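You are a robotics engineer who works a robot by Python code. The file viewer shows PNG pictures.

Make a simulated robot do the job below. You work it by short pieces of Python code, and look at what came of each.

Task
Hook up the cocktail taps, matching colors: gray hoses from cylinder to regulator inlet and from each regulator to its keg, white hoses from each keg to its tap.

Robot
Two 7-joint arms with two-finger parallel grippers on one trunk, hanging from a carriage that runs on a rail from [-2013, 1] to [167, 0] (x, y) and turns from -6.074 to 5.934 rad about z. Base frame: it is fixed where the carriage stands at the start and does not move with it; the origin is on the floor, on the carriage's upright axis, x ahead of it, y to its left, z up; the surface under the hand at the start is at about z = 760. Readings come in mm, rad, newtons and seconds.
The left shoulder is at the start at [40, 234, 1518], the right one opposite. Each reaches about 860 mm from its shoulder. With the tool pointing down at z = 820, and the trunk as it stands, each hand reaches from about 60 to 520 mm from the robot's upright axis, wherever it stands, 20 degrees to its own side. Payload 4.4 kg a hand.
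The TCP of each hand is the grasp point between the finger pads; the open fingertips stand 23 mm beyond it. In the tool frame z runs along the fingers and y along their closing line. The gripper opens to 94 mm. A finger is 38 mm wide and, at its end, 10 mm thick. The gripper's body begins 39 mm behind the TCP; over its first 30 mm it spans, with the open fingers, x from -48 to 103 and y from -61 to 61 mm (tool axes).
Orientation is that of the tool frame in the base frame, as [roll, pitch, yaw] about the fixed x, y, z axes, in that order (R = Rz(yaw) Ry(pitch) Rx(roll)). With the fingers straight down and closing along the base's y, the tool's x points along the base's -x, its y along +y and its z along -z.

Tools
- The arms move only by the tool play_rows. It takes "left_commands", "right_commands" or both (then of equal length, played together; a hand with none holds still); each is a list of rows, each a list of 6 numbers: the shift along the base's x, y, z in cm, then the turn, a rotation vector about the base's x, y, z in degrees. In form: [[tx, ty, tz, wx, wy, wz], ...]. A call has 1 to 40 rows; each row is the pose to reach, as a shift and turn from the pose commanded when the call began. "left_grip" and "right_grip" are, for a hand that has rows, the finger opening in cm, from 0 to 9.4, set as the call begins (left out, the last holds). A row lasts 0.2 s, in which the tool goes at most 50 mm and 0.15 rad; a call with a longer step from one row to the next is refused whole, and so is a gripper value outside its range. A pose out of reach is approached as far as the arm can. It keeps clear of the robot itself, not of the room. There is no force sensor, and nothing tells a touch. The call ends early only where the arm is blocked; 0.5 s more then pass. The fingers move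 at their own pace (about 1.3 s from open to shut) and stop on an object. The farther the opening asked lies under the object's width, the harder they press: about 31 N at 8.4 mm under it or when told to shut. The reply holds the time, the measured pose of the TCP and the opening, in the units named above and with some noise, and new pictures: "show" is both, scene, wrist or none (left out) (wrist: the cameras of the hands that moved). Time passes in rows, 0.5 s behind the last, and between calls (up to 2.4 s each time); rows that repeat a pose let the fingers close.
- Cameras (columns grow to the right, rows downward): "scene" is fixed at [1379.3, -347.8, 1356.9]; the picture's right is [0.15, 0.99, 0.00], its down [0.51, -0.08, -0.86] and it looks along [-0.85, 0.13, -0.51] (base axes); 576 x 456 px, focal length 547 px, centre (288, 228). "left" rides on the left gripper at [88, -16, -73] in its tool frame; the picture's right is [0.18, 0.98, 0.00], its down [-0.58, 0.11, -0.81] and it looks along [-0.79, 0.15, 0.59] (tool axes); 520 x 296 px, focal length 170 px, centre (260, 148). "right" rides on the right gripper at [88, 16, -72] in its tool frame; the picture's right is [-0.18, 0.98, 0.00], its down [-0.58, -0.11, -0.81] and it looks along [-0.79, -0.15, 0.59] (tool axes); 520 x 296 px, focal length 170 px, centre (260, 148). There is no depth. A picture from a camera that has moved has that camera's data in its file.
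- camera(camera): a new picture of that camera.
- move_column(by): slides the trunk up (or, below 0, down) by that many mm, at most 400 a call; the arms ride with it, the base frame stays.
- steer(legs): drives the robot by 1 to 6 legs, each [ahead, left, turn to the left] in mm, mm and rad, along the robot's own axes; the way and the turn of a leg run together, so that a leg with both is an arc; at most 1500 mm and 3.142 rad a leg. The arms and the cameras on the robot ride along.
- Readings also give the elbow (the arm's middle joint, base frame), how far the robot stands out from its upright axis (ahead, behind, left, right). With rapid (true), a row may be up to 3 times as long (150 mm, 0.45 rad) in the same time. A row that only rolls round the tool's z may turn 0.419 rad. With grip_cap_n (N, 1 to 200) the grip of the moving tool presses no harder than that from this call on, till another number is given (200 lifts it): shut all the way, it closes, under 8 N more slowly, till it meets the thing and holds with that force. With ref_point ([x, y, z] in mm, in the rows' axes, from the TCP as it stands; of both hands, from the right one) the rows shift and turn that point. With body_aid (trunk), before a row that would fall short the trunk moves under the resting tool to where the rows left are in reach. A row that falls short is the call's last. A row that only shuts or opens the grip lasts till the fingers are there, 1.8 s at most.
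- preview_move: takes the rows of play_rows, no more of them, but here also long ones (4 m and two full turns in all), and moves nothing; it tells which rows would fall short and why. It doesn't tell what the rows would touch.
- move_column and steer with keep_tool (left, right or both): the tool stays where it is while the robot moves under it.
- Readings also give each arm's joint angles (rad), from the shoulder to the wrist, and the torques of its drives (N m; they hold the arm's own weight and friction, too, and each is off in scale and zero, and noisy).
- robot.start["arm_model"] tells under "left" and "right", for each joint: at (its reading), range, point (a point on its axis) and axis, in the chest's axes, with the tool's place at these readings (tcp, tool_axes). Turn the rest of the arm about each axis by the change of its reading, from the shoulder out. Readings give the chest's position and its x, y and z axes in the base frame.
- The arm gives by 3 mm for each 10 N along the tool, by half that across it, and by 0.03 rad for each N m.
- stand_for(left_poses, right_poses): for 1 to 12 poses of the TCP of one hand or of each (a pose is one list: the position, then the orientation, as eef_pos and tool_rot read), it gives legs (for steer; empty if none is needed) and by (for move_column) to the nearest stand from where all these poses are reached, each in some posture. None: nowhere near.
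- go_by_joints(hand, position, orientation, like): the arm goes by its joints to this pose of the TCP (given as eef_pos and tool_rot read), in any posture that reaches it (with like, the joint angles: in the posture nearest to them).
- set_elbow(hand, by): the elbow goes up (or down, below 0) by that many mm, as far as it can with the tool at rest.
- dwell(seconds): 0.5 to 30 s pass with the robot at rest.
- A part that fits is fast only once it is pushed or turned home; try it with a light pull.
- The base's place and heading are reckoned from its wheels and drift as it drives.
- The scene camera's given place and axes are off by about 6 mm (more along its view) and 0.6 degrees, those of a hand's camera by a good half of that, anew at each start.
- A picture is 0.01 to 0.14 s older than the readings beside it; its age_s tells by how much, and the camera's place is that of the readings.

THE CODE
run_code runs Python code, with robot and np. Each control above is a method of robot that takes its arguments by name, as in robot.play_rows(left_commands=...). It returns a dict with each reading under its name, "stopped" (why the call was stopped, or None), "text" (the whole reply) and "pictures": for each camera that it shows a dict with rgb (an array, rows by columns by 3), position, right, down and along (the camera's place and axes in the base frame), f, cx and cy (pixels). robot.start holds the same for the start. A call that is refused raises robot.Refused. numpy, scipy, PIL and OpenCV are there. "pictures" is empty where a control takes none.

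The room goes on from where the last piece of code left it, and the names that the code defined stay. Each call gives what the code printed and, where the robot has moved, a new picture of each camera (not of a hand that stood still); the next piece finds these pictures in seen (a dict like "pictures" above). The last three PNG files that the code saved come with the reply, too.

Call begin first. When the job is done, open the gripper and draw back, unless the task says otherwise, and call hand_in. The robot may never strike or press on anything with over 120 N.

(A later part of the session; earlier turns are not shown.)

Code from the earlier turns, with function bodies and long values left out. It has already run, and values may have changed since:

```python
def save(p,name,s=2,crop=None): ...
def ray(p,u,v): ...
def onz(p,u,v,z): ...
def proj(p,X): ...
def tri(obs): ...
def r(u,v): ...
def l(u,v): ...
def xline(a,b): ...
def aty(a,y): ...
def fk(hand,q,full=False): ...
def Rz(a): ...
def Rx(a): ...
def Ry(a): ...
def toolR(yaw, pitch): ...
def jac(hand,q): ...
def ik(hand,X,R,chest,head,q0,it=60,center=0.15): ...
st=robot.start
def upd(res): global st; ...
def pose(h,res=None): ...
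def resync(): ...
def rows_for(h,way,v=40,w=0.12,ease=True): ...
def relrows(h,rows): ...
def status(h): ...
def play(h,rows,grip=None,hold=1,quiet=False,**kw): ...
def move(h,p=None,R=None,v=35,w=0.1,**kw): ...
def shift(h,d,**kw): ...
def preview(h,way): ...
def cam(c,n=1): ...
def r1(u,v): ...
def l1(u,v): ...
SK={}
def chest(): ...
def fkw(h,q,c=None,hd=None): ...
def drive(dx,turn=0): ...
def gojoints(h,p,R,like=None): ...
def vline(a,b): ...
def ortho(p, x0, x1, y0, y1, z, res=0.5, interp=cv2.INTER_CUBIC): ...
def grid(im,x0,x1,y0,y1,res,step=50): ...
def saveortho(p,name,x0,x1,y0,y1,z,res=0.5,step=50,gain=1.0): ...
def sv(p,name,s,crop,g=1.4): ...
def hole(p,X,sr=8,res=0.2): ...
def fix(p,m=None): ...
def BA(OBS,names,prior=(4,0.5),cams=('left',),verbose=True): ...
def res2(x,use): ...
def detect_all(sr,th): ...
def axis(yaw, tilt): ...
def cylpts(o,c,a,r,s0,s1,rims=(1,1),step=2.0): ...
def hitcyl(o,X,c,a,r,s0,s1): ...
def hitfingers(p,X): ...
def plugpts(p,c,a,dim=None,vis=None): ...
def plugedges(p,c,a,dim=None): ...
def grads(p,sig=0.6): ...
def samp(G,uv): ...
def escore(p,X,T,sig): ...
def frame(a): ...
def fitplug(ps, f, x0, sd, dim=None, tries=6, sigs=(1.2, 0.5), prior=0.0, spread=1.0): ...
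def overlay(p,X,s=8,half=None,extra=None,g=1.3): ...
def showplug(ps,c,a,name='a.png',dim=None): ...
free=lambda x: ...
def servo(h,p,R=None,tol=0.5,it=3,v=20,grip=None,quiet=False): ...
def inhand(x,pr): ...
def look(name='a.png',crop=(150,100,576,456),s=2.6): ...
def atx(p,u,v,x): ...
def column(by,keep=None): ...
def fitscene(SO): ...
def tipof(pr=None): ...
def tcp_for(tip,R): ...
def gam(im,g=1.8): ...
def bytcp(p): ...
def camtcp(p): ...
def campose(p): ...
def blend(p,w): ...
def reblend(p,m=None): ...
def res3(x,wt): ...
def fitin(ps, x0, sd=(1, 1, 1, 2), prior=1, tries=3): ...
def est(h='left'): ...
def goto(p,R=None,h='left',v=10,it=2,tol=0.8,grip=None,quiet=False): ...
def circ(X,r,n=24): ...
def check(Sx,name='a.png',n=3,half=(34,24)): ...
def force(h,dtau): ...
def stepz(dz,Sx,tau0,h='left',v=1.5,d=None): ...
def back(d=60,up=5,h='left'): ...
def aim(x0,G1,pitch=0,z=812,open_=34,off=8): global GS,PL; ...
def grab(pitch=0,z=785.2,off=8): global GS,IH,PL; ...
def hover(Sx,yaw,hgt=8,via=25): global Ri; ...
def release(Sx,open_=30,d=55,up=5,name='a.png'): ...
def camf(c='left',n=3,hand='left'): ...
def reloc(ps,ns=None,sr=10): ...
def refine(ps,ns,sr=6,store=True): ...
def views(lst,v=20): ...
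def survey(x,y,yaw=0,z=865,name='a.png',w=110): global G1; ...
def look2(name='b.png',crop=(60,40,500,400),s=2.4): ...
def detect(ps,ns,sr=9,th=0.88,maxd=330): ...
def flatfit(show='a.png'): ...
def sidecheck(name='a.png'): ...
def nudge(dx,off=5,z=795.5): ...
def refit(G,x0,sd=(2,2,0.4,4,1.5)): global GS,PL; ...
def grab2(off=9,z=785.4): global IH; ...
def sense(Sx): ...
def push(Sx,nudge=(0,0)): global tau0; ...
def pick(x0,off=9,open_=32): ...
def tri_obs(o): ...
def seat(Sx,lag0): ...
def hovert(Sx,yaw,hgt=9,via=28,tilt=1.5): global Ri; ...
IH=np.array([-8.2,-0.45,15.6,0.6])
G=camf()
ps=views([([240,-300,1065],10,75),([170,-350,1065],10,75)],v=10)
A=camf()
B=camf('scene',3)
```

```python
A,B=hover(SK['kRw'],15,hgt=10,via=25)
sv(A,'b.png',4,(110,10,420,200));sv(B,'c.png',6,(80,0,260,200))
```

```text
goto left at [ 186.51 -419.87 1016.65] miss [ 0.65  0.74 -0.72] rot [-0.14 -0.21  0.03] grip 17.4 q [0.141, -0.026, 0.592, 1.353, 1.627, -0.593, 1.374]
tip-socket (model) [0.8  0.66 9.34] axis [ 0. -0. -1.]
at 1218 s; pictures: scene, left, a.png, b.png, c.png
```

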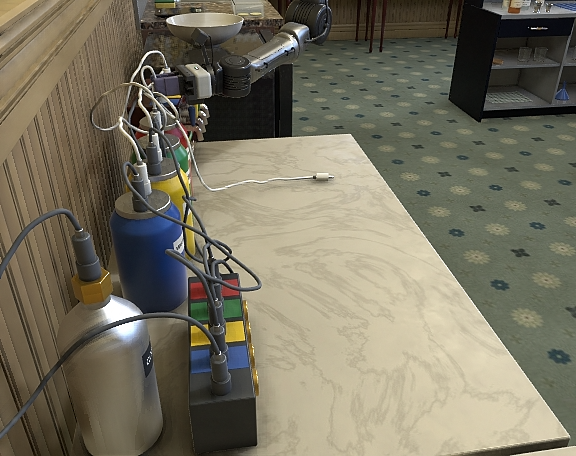

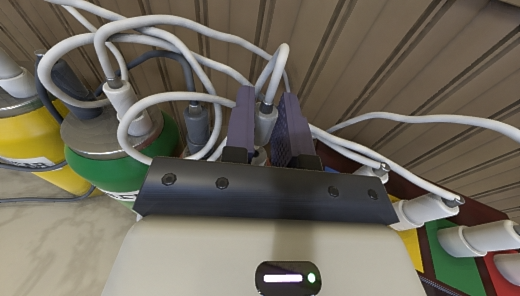

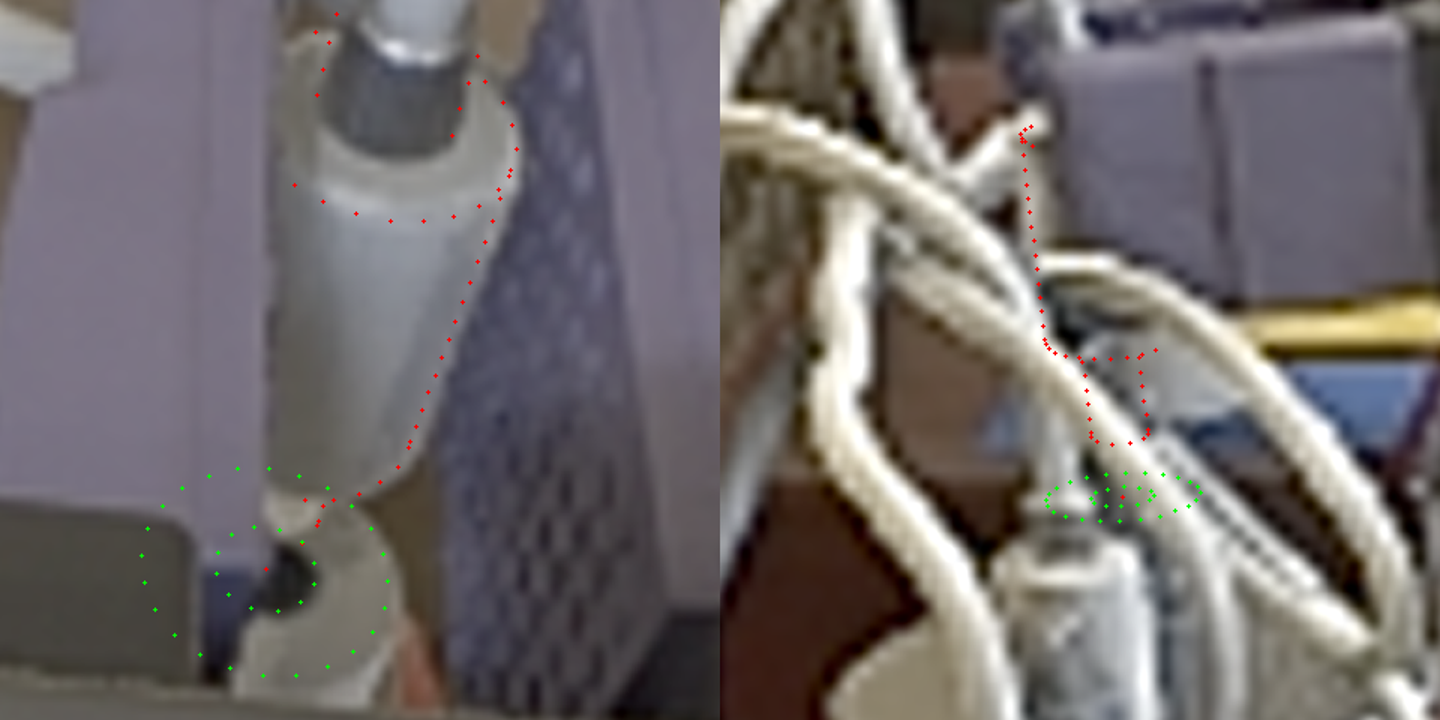

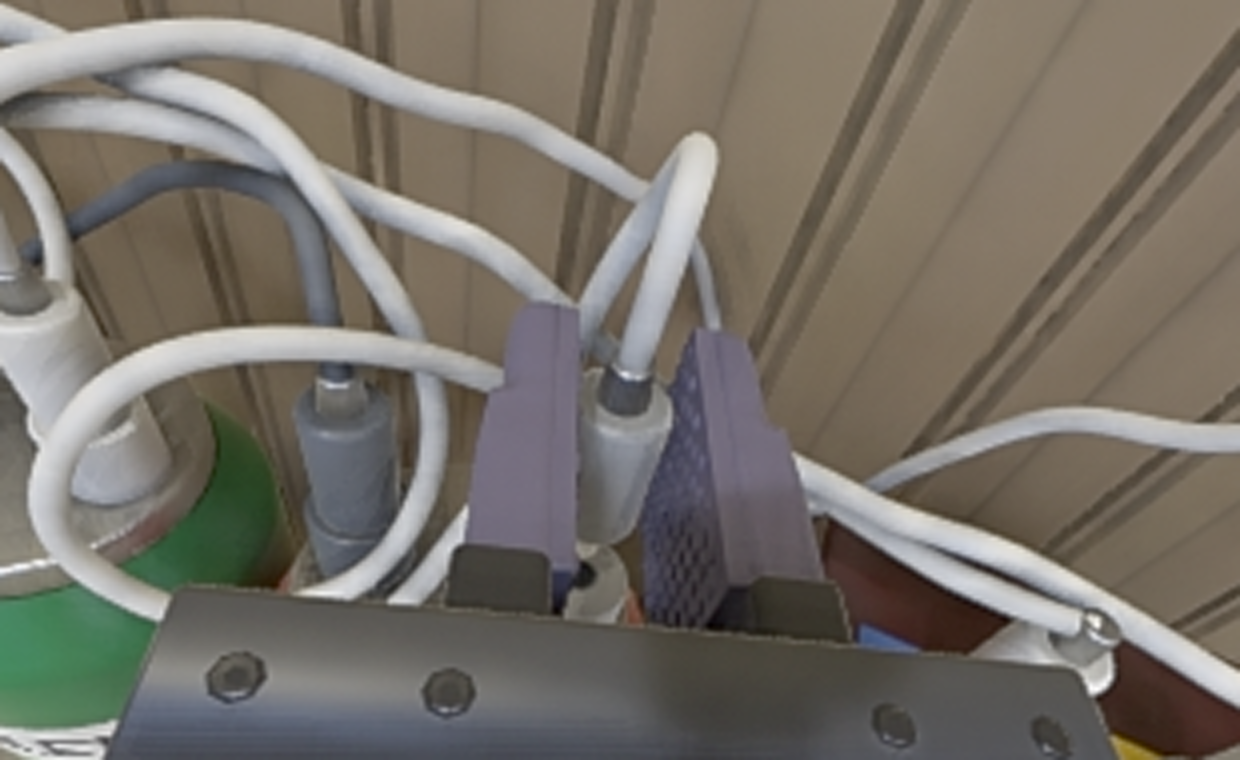

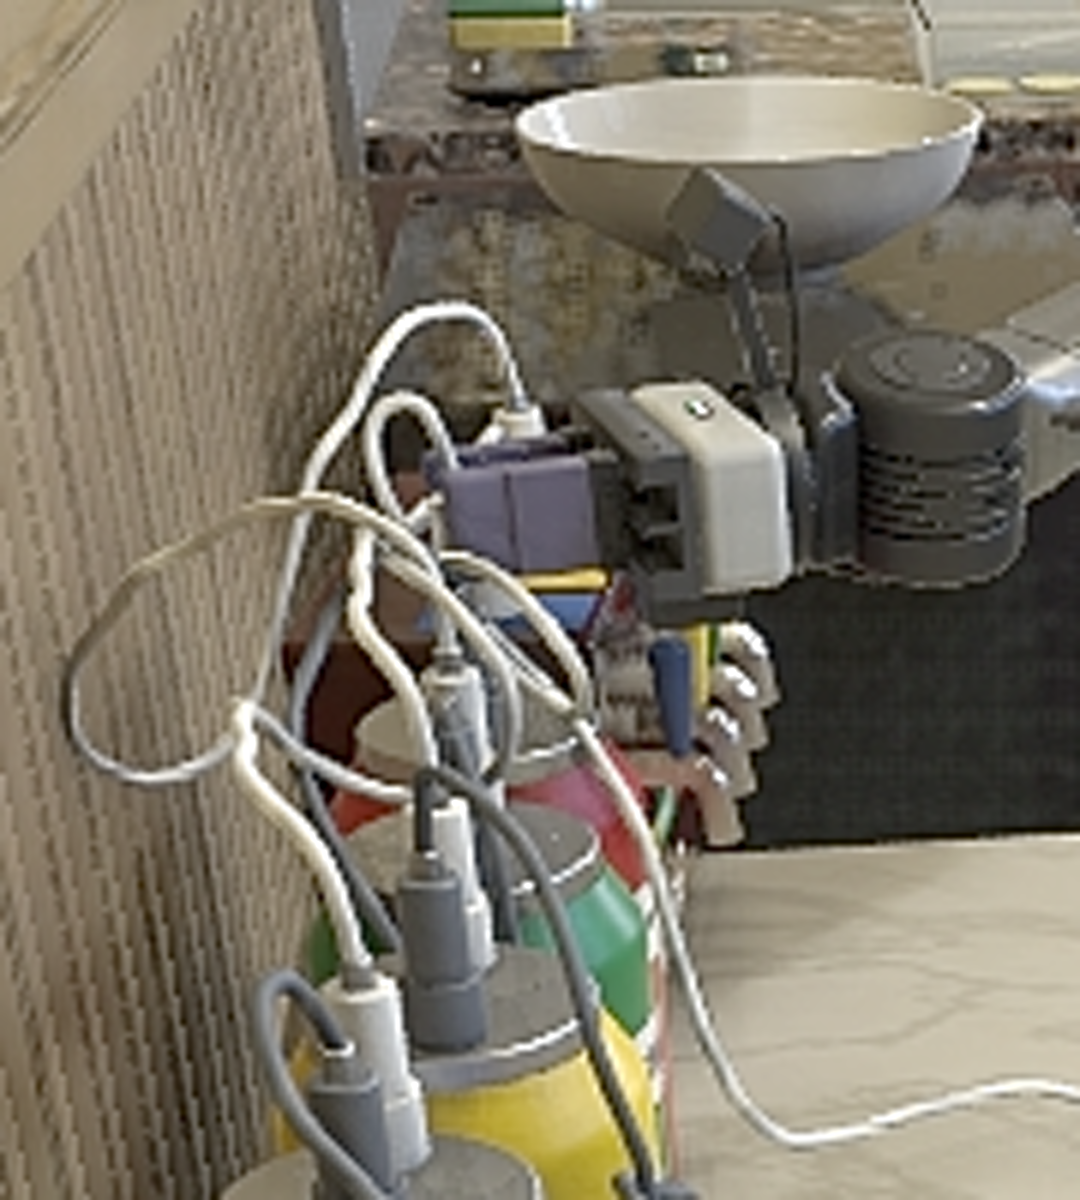

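```python
FM=17
ok=push(SK['kRw'],(-1.3,-0.1));print(ok)
if ok: release(SK['kRw'],open_=28,d=55,up=20);look2()
```

```text
push (tip z, lag, Fz) [(1.7, 0.0, 0), (-1.1, -0.7, 0), (-1.7, 0.7, 0), (-4.6, -0.2, -3), (-5.8, 0.6, -3), (-7.2, 1.1, -4), (-8.7, 1.6, -6), (-8.9, 3.4, -8), (-9.8, 4.5, -11), (-12.8, 3.5, -10), (-14.9, 3.4, -12), (-14.6, 5.6, -19)] tip [ -0.46  -0.16 -14.62]
pull [(-14.6, 1.4, -4), (-14.7, 0.2, -3), (-14.5, -0.8, -1), (-14.5, -2.0, 2), (-14.0, -2.6, 5)]
press -14.6 -15
rest -14.9 [ 6. -6. -7.]
HELD
True
at 1236 s; pictures: scene, left, c.png, a.png, b.png
```

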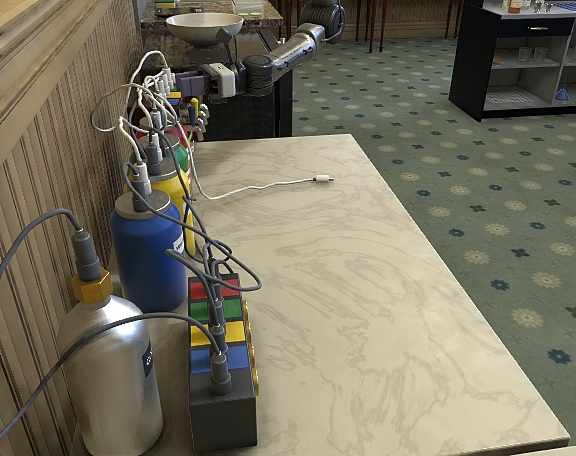

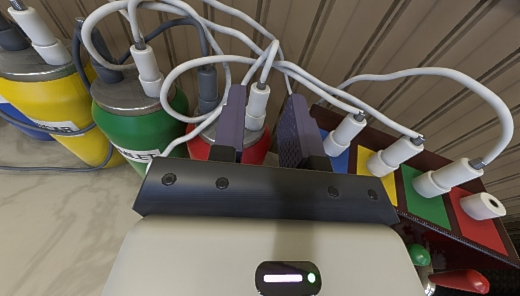

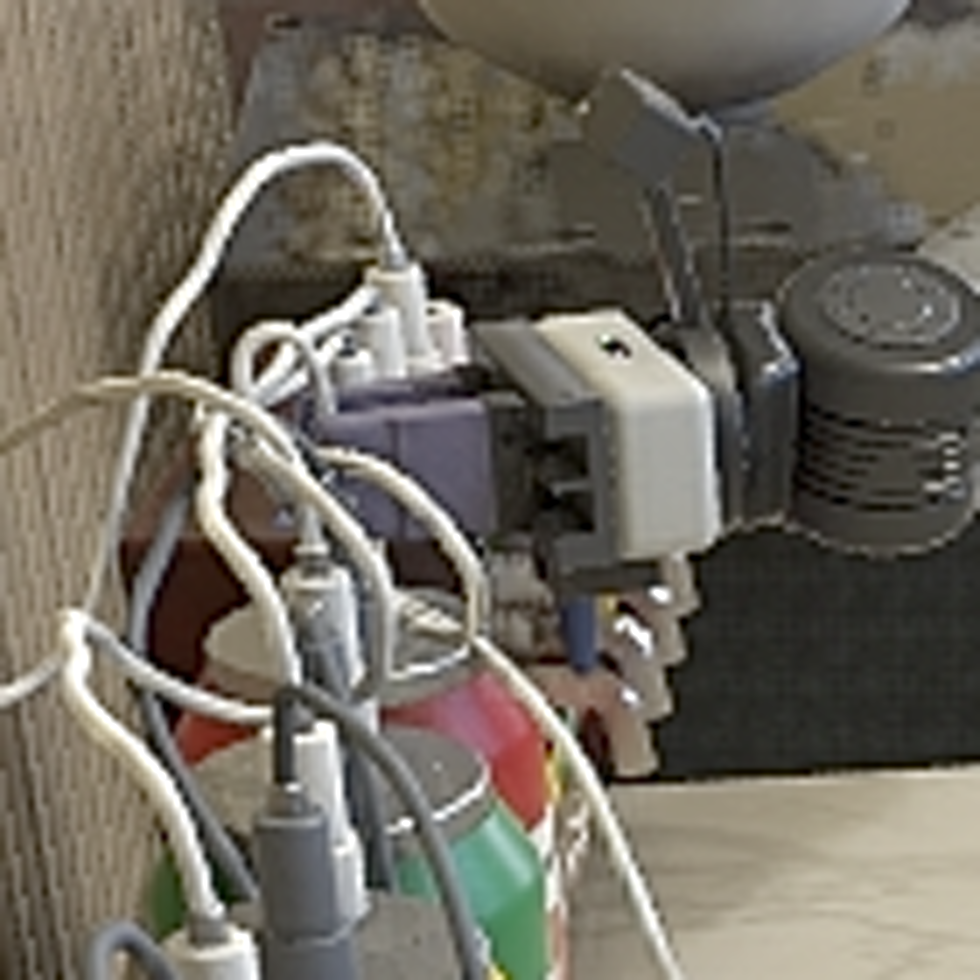

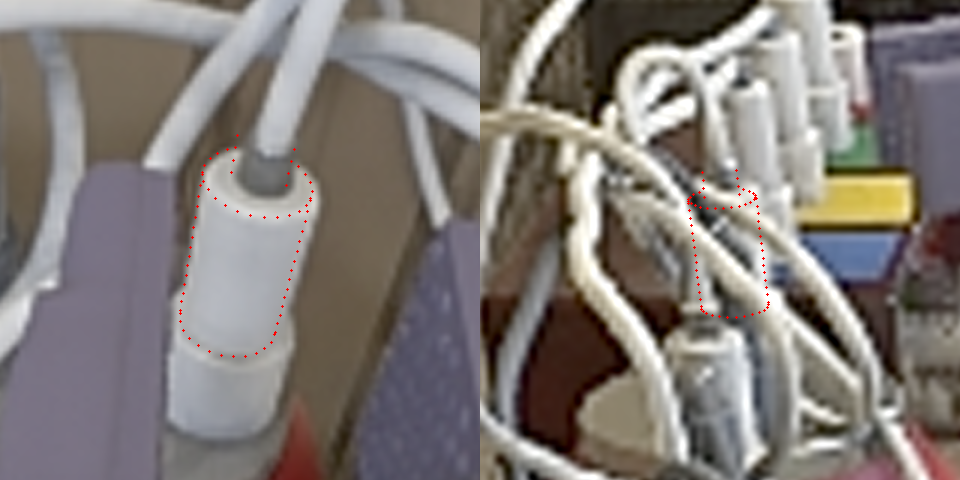

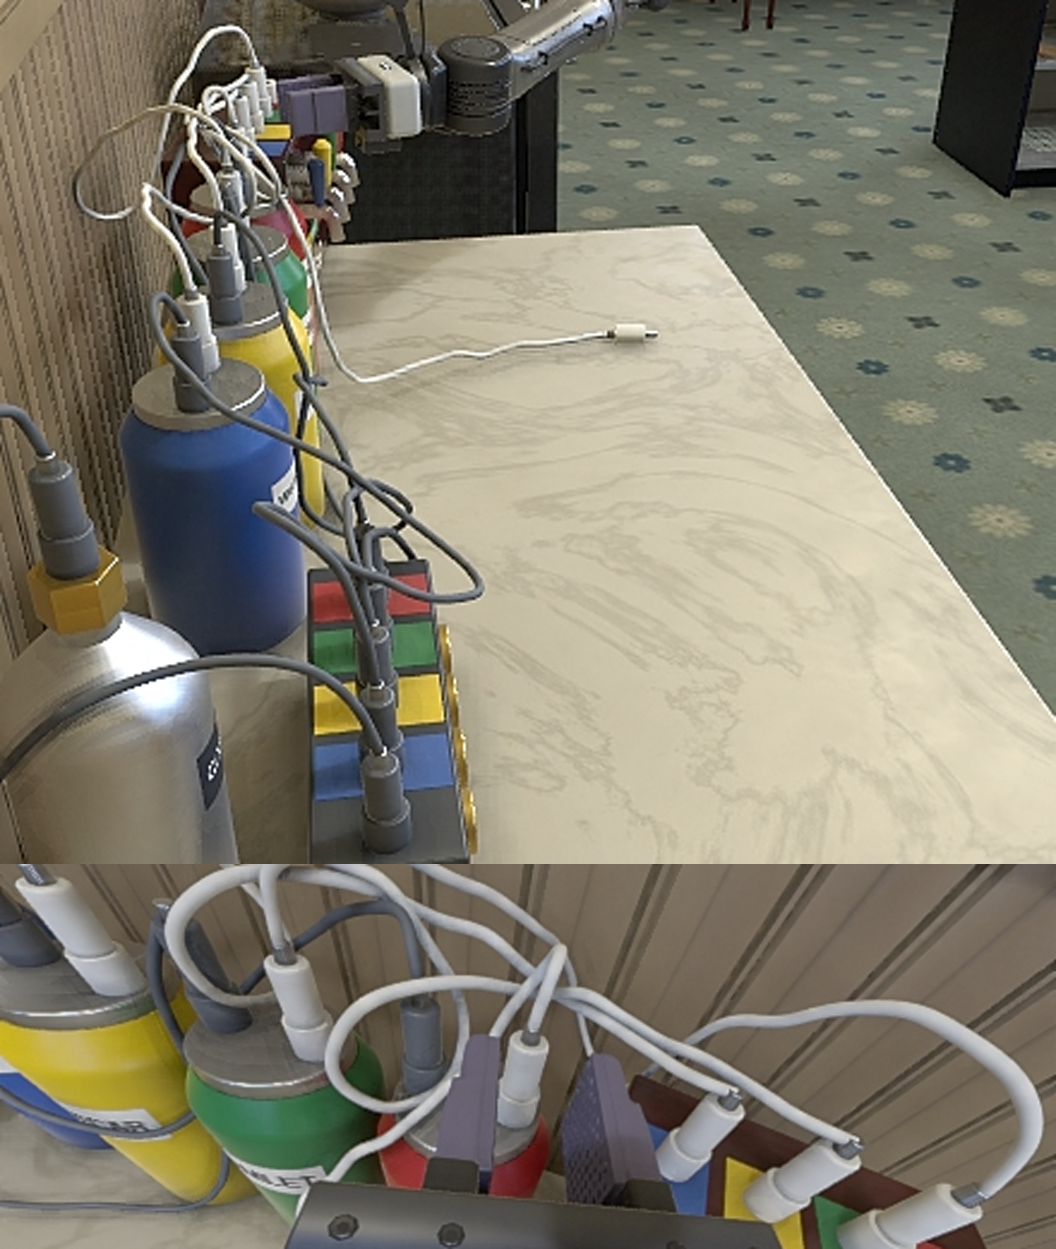

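```python
B=camf('scene');P=onz(B,322,178,769);print(P,onz(B,313,178,769),onz(B,335,178.5,769))
back(90,30)
move('left',[P[0]+10,-150,1020],toolR(0,45),v=18,quiet=True)
survey(P[0]+5,P[1],0)
```

```text
[178.44 -61.   769.  ] [174.97 -83.12 769.  ] [186.25 -29.72 769.  ]
[-0.527, 0.239, 0.602, 1.513, 1.187, -0.895, 1.873]
at 1243 s; pictures: scene, left, a.png
```

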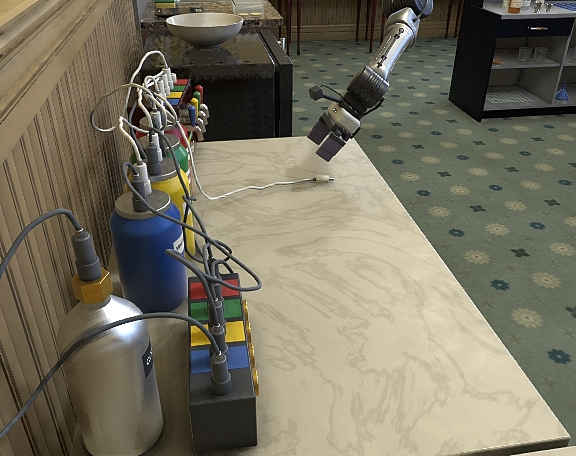

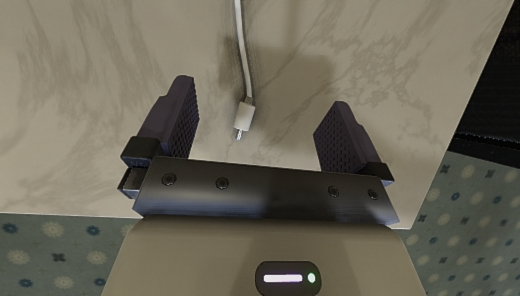

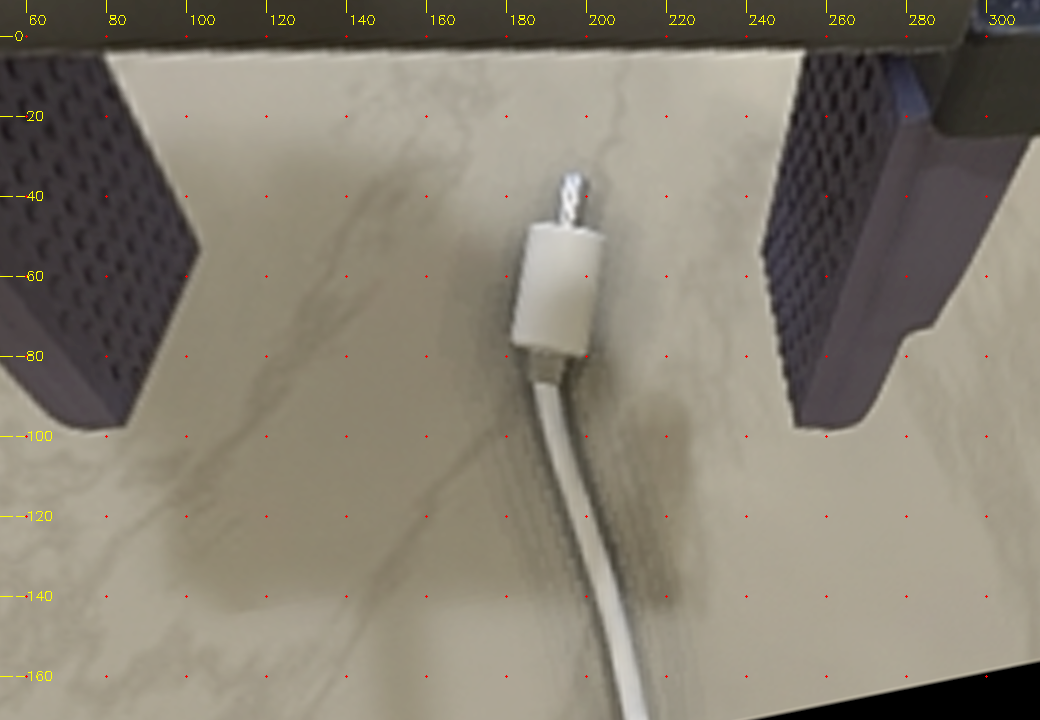

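```python
pick([192.8,-63.2,769.3,-8,0],off=11,open_=32);IH[1]=-0.45
```

```text
plug [192.84 -63.85 770.45  -8.28   0.95] -4.08 q [-0.347, 0.382, 0.326, 1.384, 0.494, -1.194, 2.316]
at [190.66 -75.2  787.39] plug before closing, tool frame [-11.24  -0.    17.67] tilt 2.4 skew 0.1
grip 17.3
IH [-11.29   0.3   17.18   2.21] -3.85
flat: zt 18.2 tl -0.0 -> [-12.17   0.2   17.81   0.06] -3.36
IH used [-11.91   0.23  17.62   0.7 ]
at 1253 s; pictures: scene, left, b.png, a.png
```

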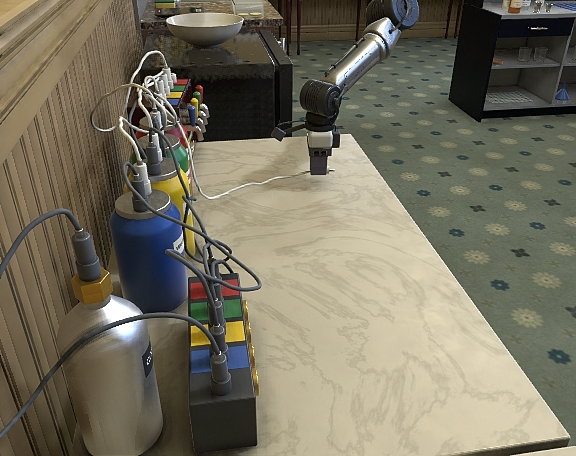

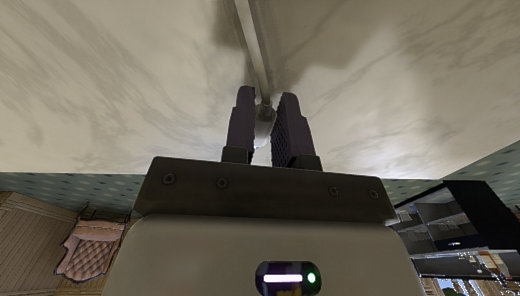

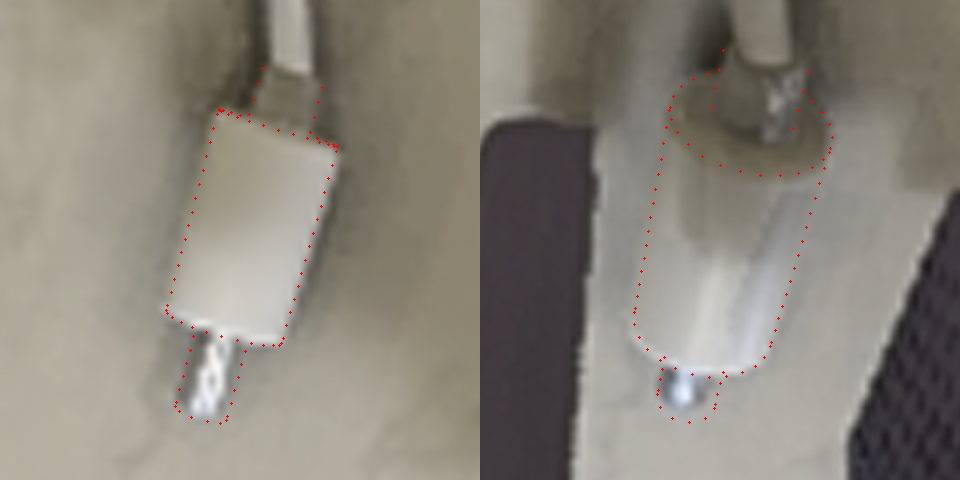

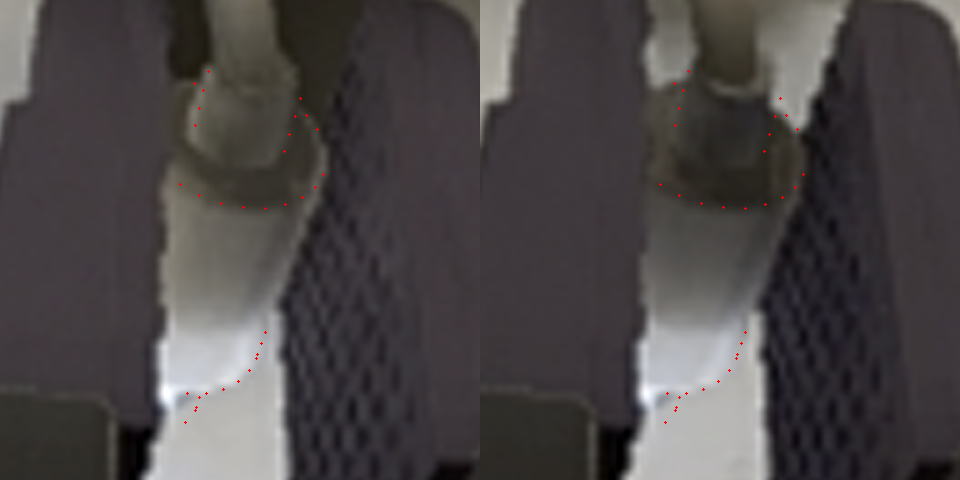

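```python
IH=np.array([-11.7,-0.45,17.4,0.5])
move('left',[200,-80,900],toolR(0,20),v=12,quiet=True)
move('left',[215,-70,1060],toolR(0,42),v=14,quiet=True)
print(preview('left',[([200,-70,1180],toolR(0,45))]))
move('left',[200,-70,1180],toolR(0,45),v=12,quiet=True)
column(1525-chest()[0][2])
print(est()[0],st['left_joint angles'])
A=camf('left',3);sv(A,'a.png',3,(0,0,520,220))
B=camf('scene',3);sv(B,'b.png',4,(80,0,380,220))
```

```text
every row is in reach
None
chest [-358.0, -1.3, 1522.7]
[ 197.05  -69.82 1250.51] [-0.71, 0.389, 1.038, 2.265, 1.356, -1.337, 2.496]
at 1262 s; pictures: scene, right, left, a.png, b.png
```

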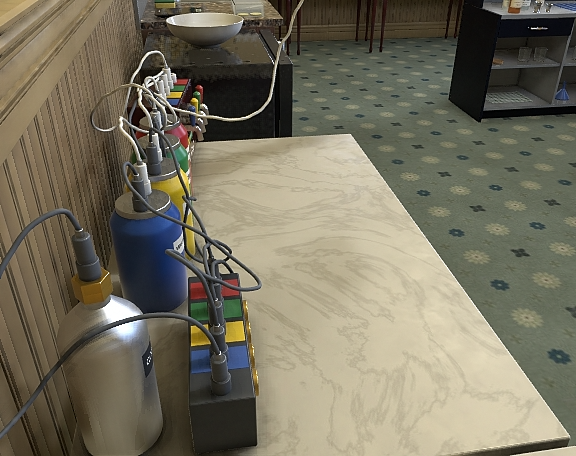

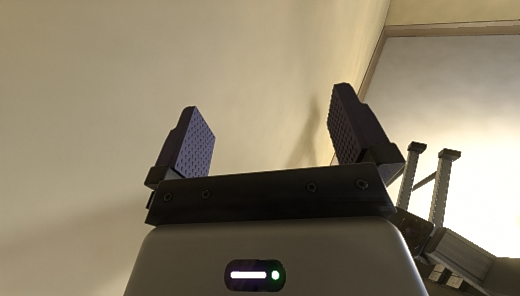

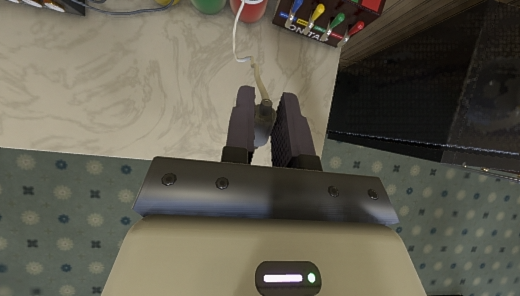

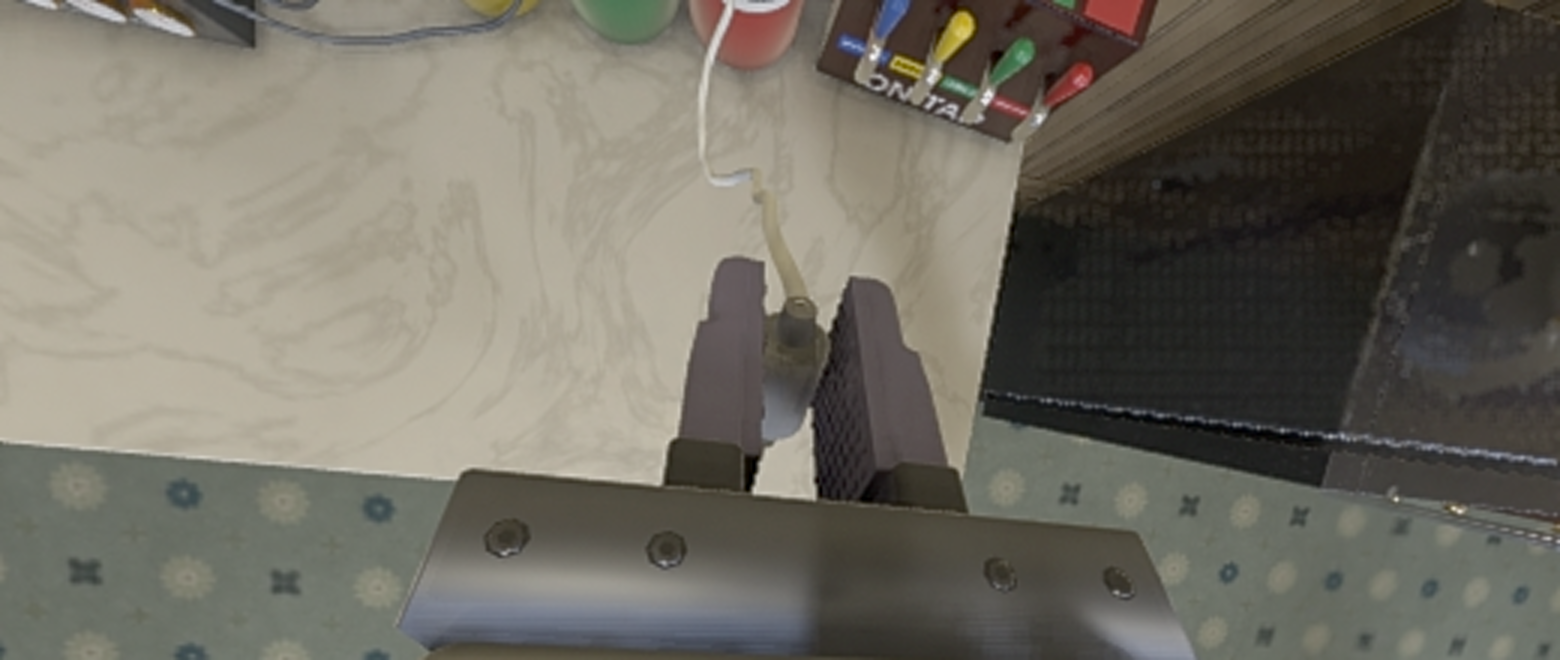

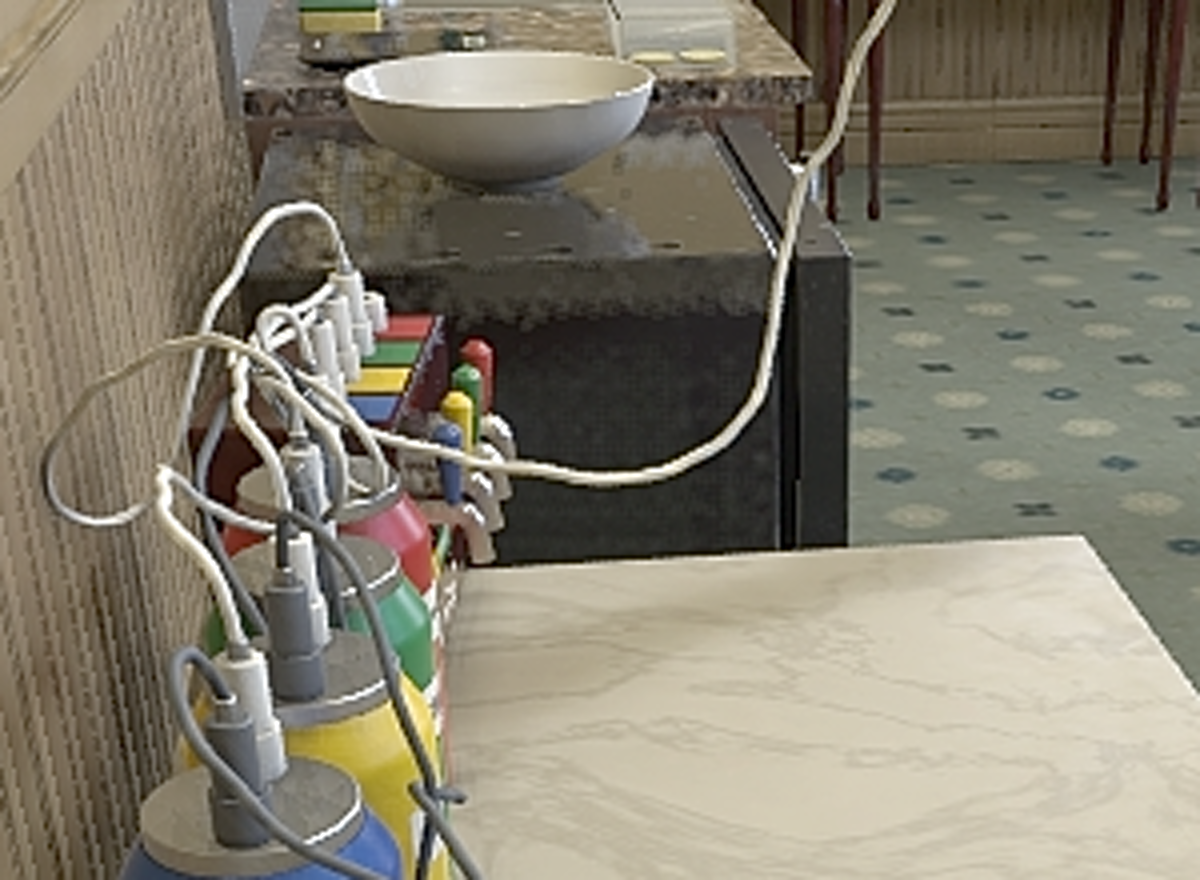

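```python
move('left',[195,-130,1255],toolR(0,50),v=12,quiet=True)
column(150)
print(est()[0],st['left_joint angles'],st.get('stopped'))
A=camf('left',3);sv(A,'a.png',3,(0,0,520,220))
B=camf('scene',3);sv(B,'b.png',4,(80,0,380,220))
```

```text
chest [-357.2, -1.1, 1633.5]
[ 195.86 -128.94 1363.14] [-0.579, 0.426, 0.911, 2.258, 1.269, -1.283, 2.58] None
at 1265 s; pictures: scene, right, left, a.png, b.png
```

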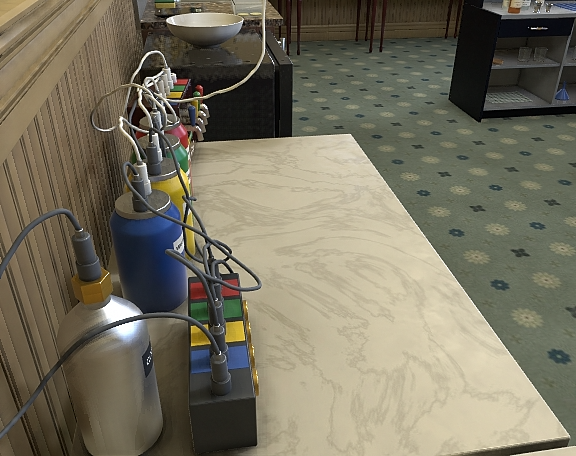

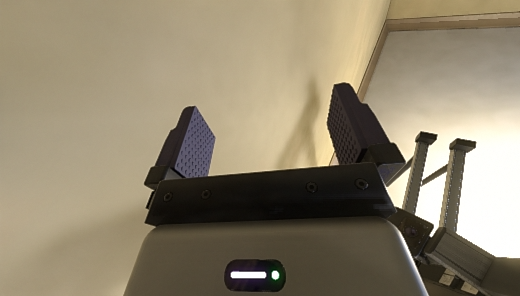

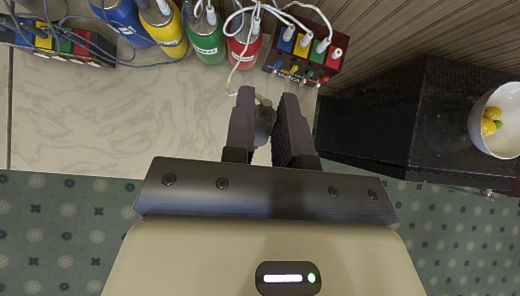

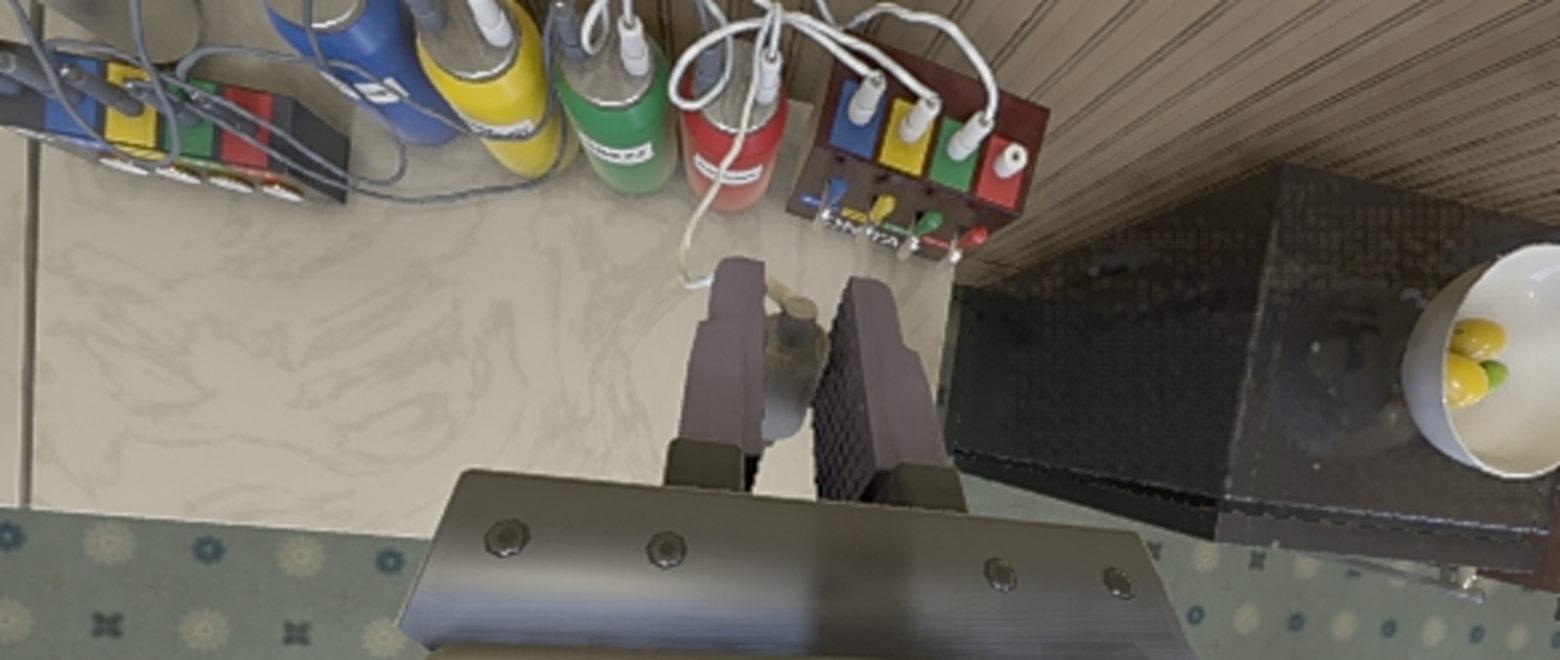

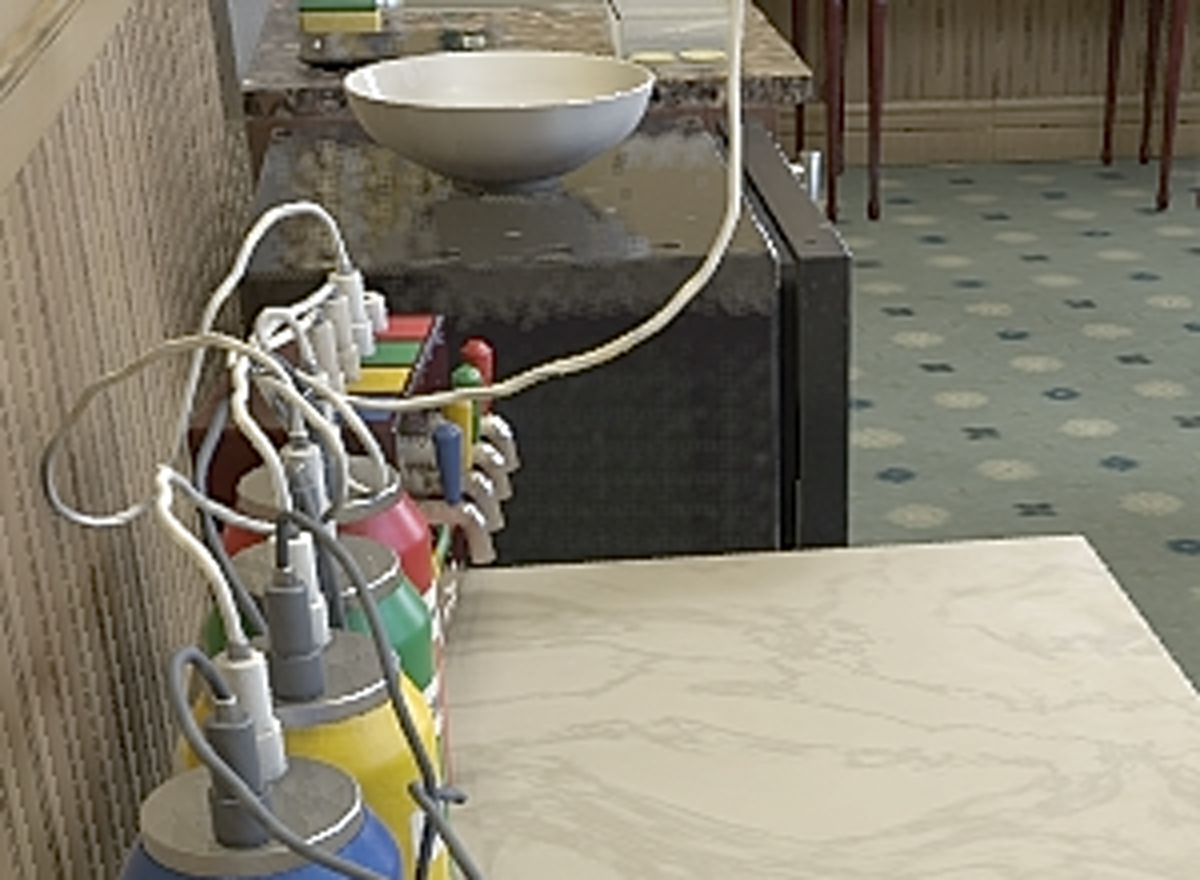

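```python
W=[([215,-280,1460],toolR(0,70)),([215,-420,1500],toolR(0,78)),([190,-500,1490],toolR(0,78)),([110,-505,1460],toolR(-3,76))]
print(preview('left',W))
move('left',*W[0],v=12,quiet=True);move('left',*W[1],v=10,hold=3,quiet=True)
print(est()[0],st['left_joint angles'],st.get('stopped'))
A=camf('left',3);sv(A,'a.png',3,(0,0,520,296))
B=camf('scene',3);sv(B,'b.png',4,(80,0,380,220))
```

```text
every row is in reach
None
[ 216.64 -421.19 1499.8 ] [0.264, 0.534, 0.34, 1.92, 1.004, -1.011, 2.791] None
at 1273 s; pictures: scene, left, a.png, b.png
```

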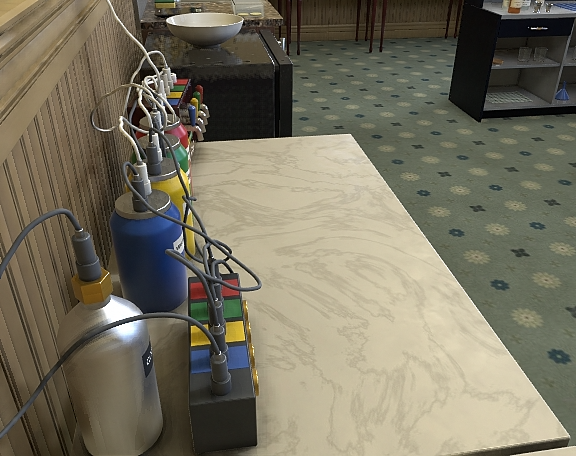

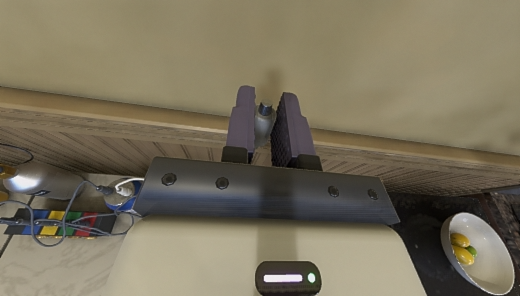

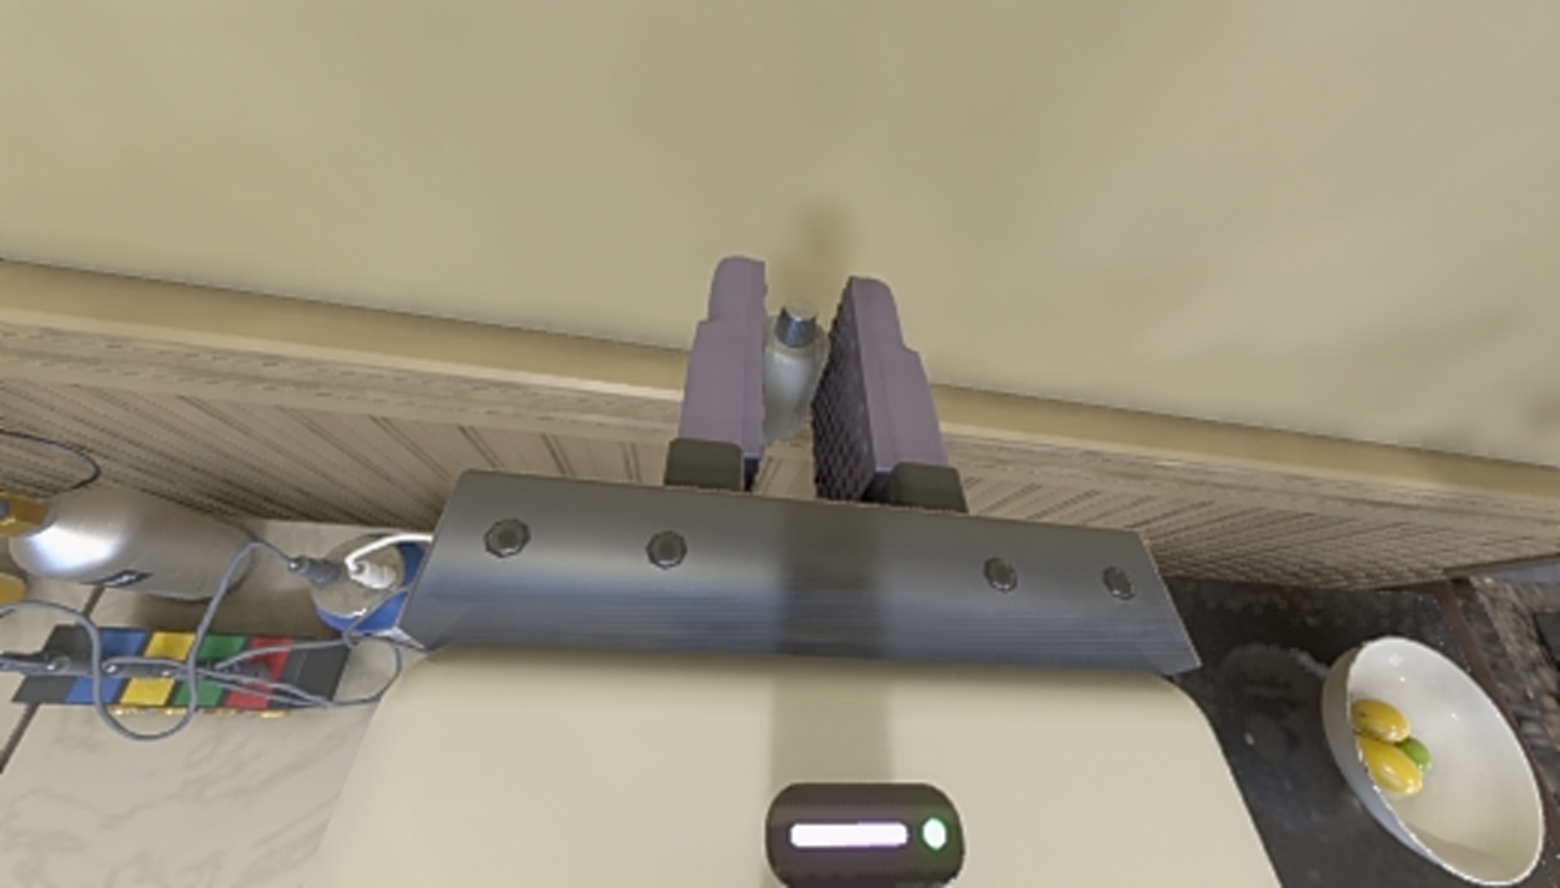

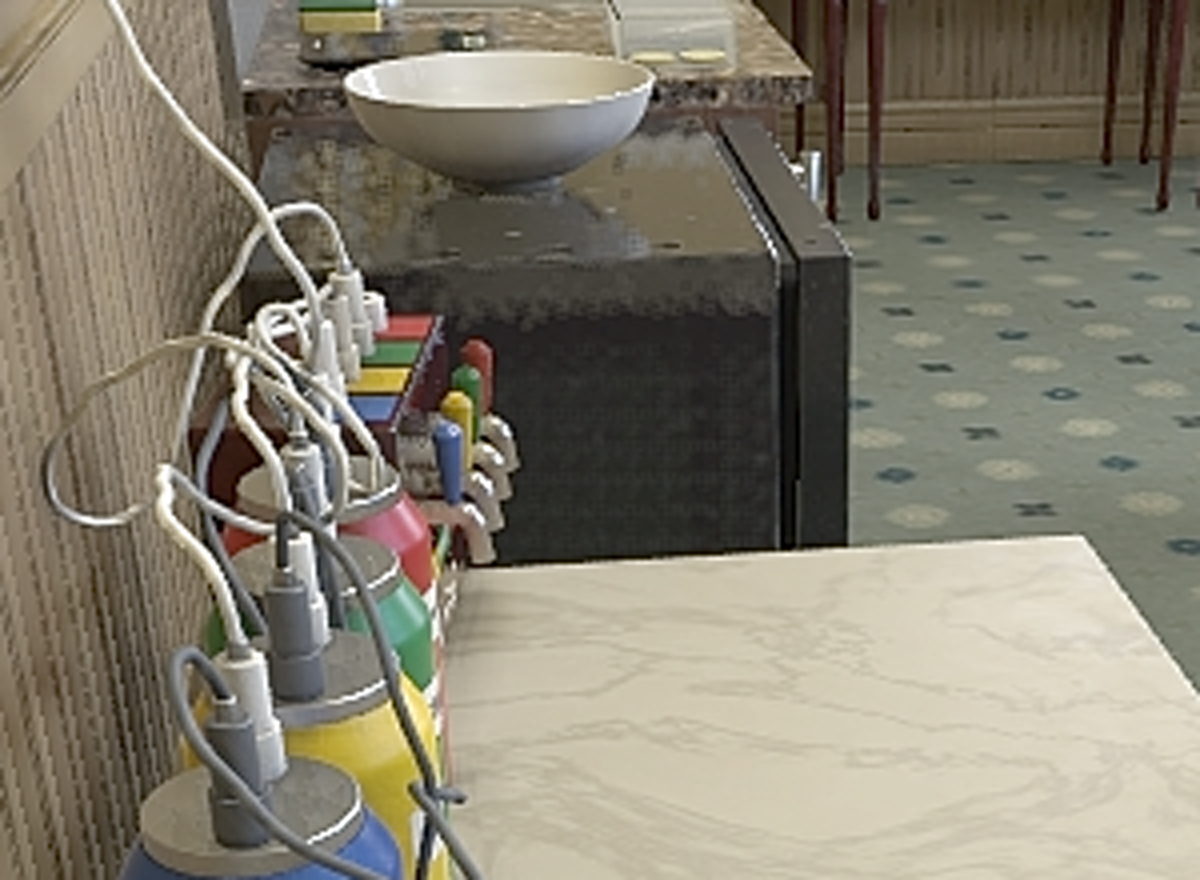

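```python
move('left',[190,-500,1470],toolR(0,78),v=10,quiet=True)
move('left',[140,-510,1410],toolR(-3,76),v=10,quiet=True)
drive(-530-chest()[0][0])
print(preview('left',[([-130,-510,1350],toolR(-4,76))]))
move('left',[-130,-510,1350],toolR(-4,76),v=10,quiet=True)
column(1470-chest()[0][2])
print(est()[0],st['left_joint angles'],st.get('stopped'))
A=camf('left',3);sv(A,'a.png',3,(0,0,520,296))
B=camf('scene',3);sv(B,'b.png',5,(60,0,280,200))
```

```text
robot [-523.6, 3.3, -1.297] chest (array([-526.7,   -1. , 1633. ]), np.float64(-1.2966860310807233)) out [657.0, 94.0, 454.0, 552.0]
every row is in reach
None
chest [-527.0, 0.6, 1471.7]
[-127.3  -511.31 1187.75] [0.202, 0.127, 0.066, 1.81, 0.663, -0.78, 2.641] None
at 1286 s; pictures: scene, right, left, a.png, b.png
```

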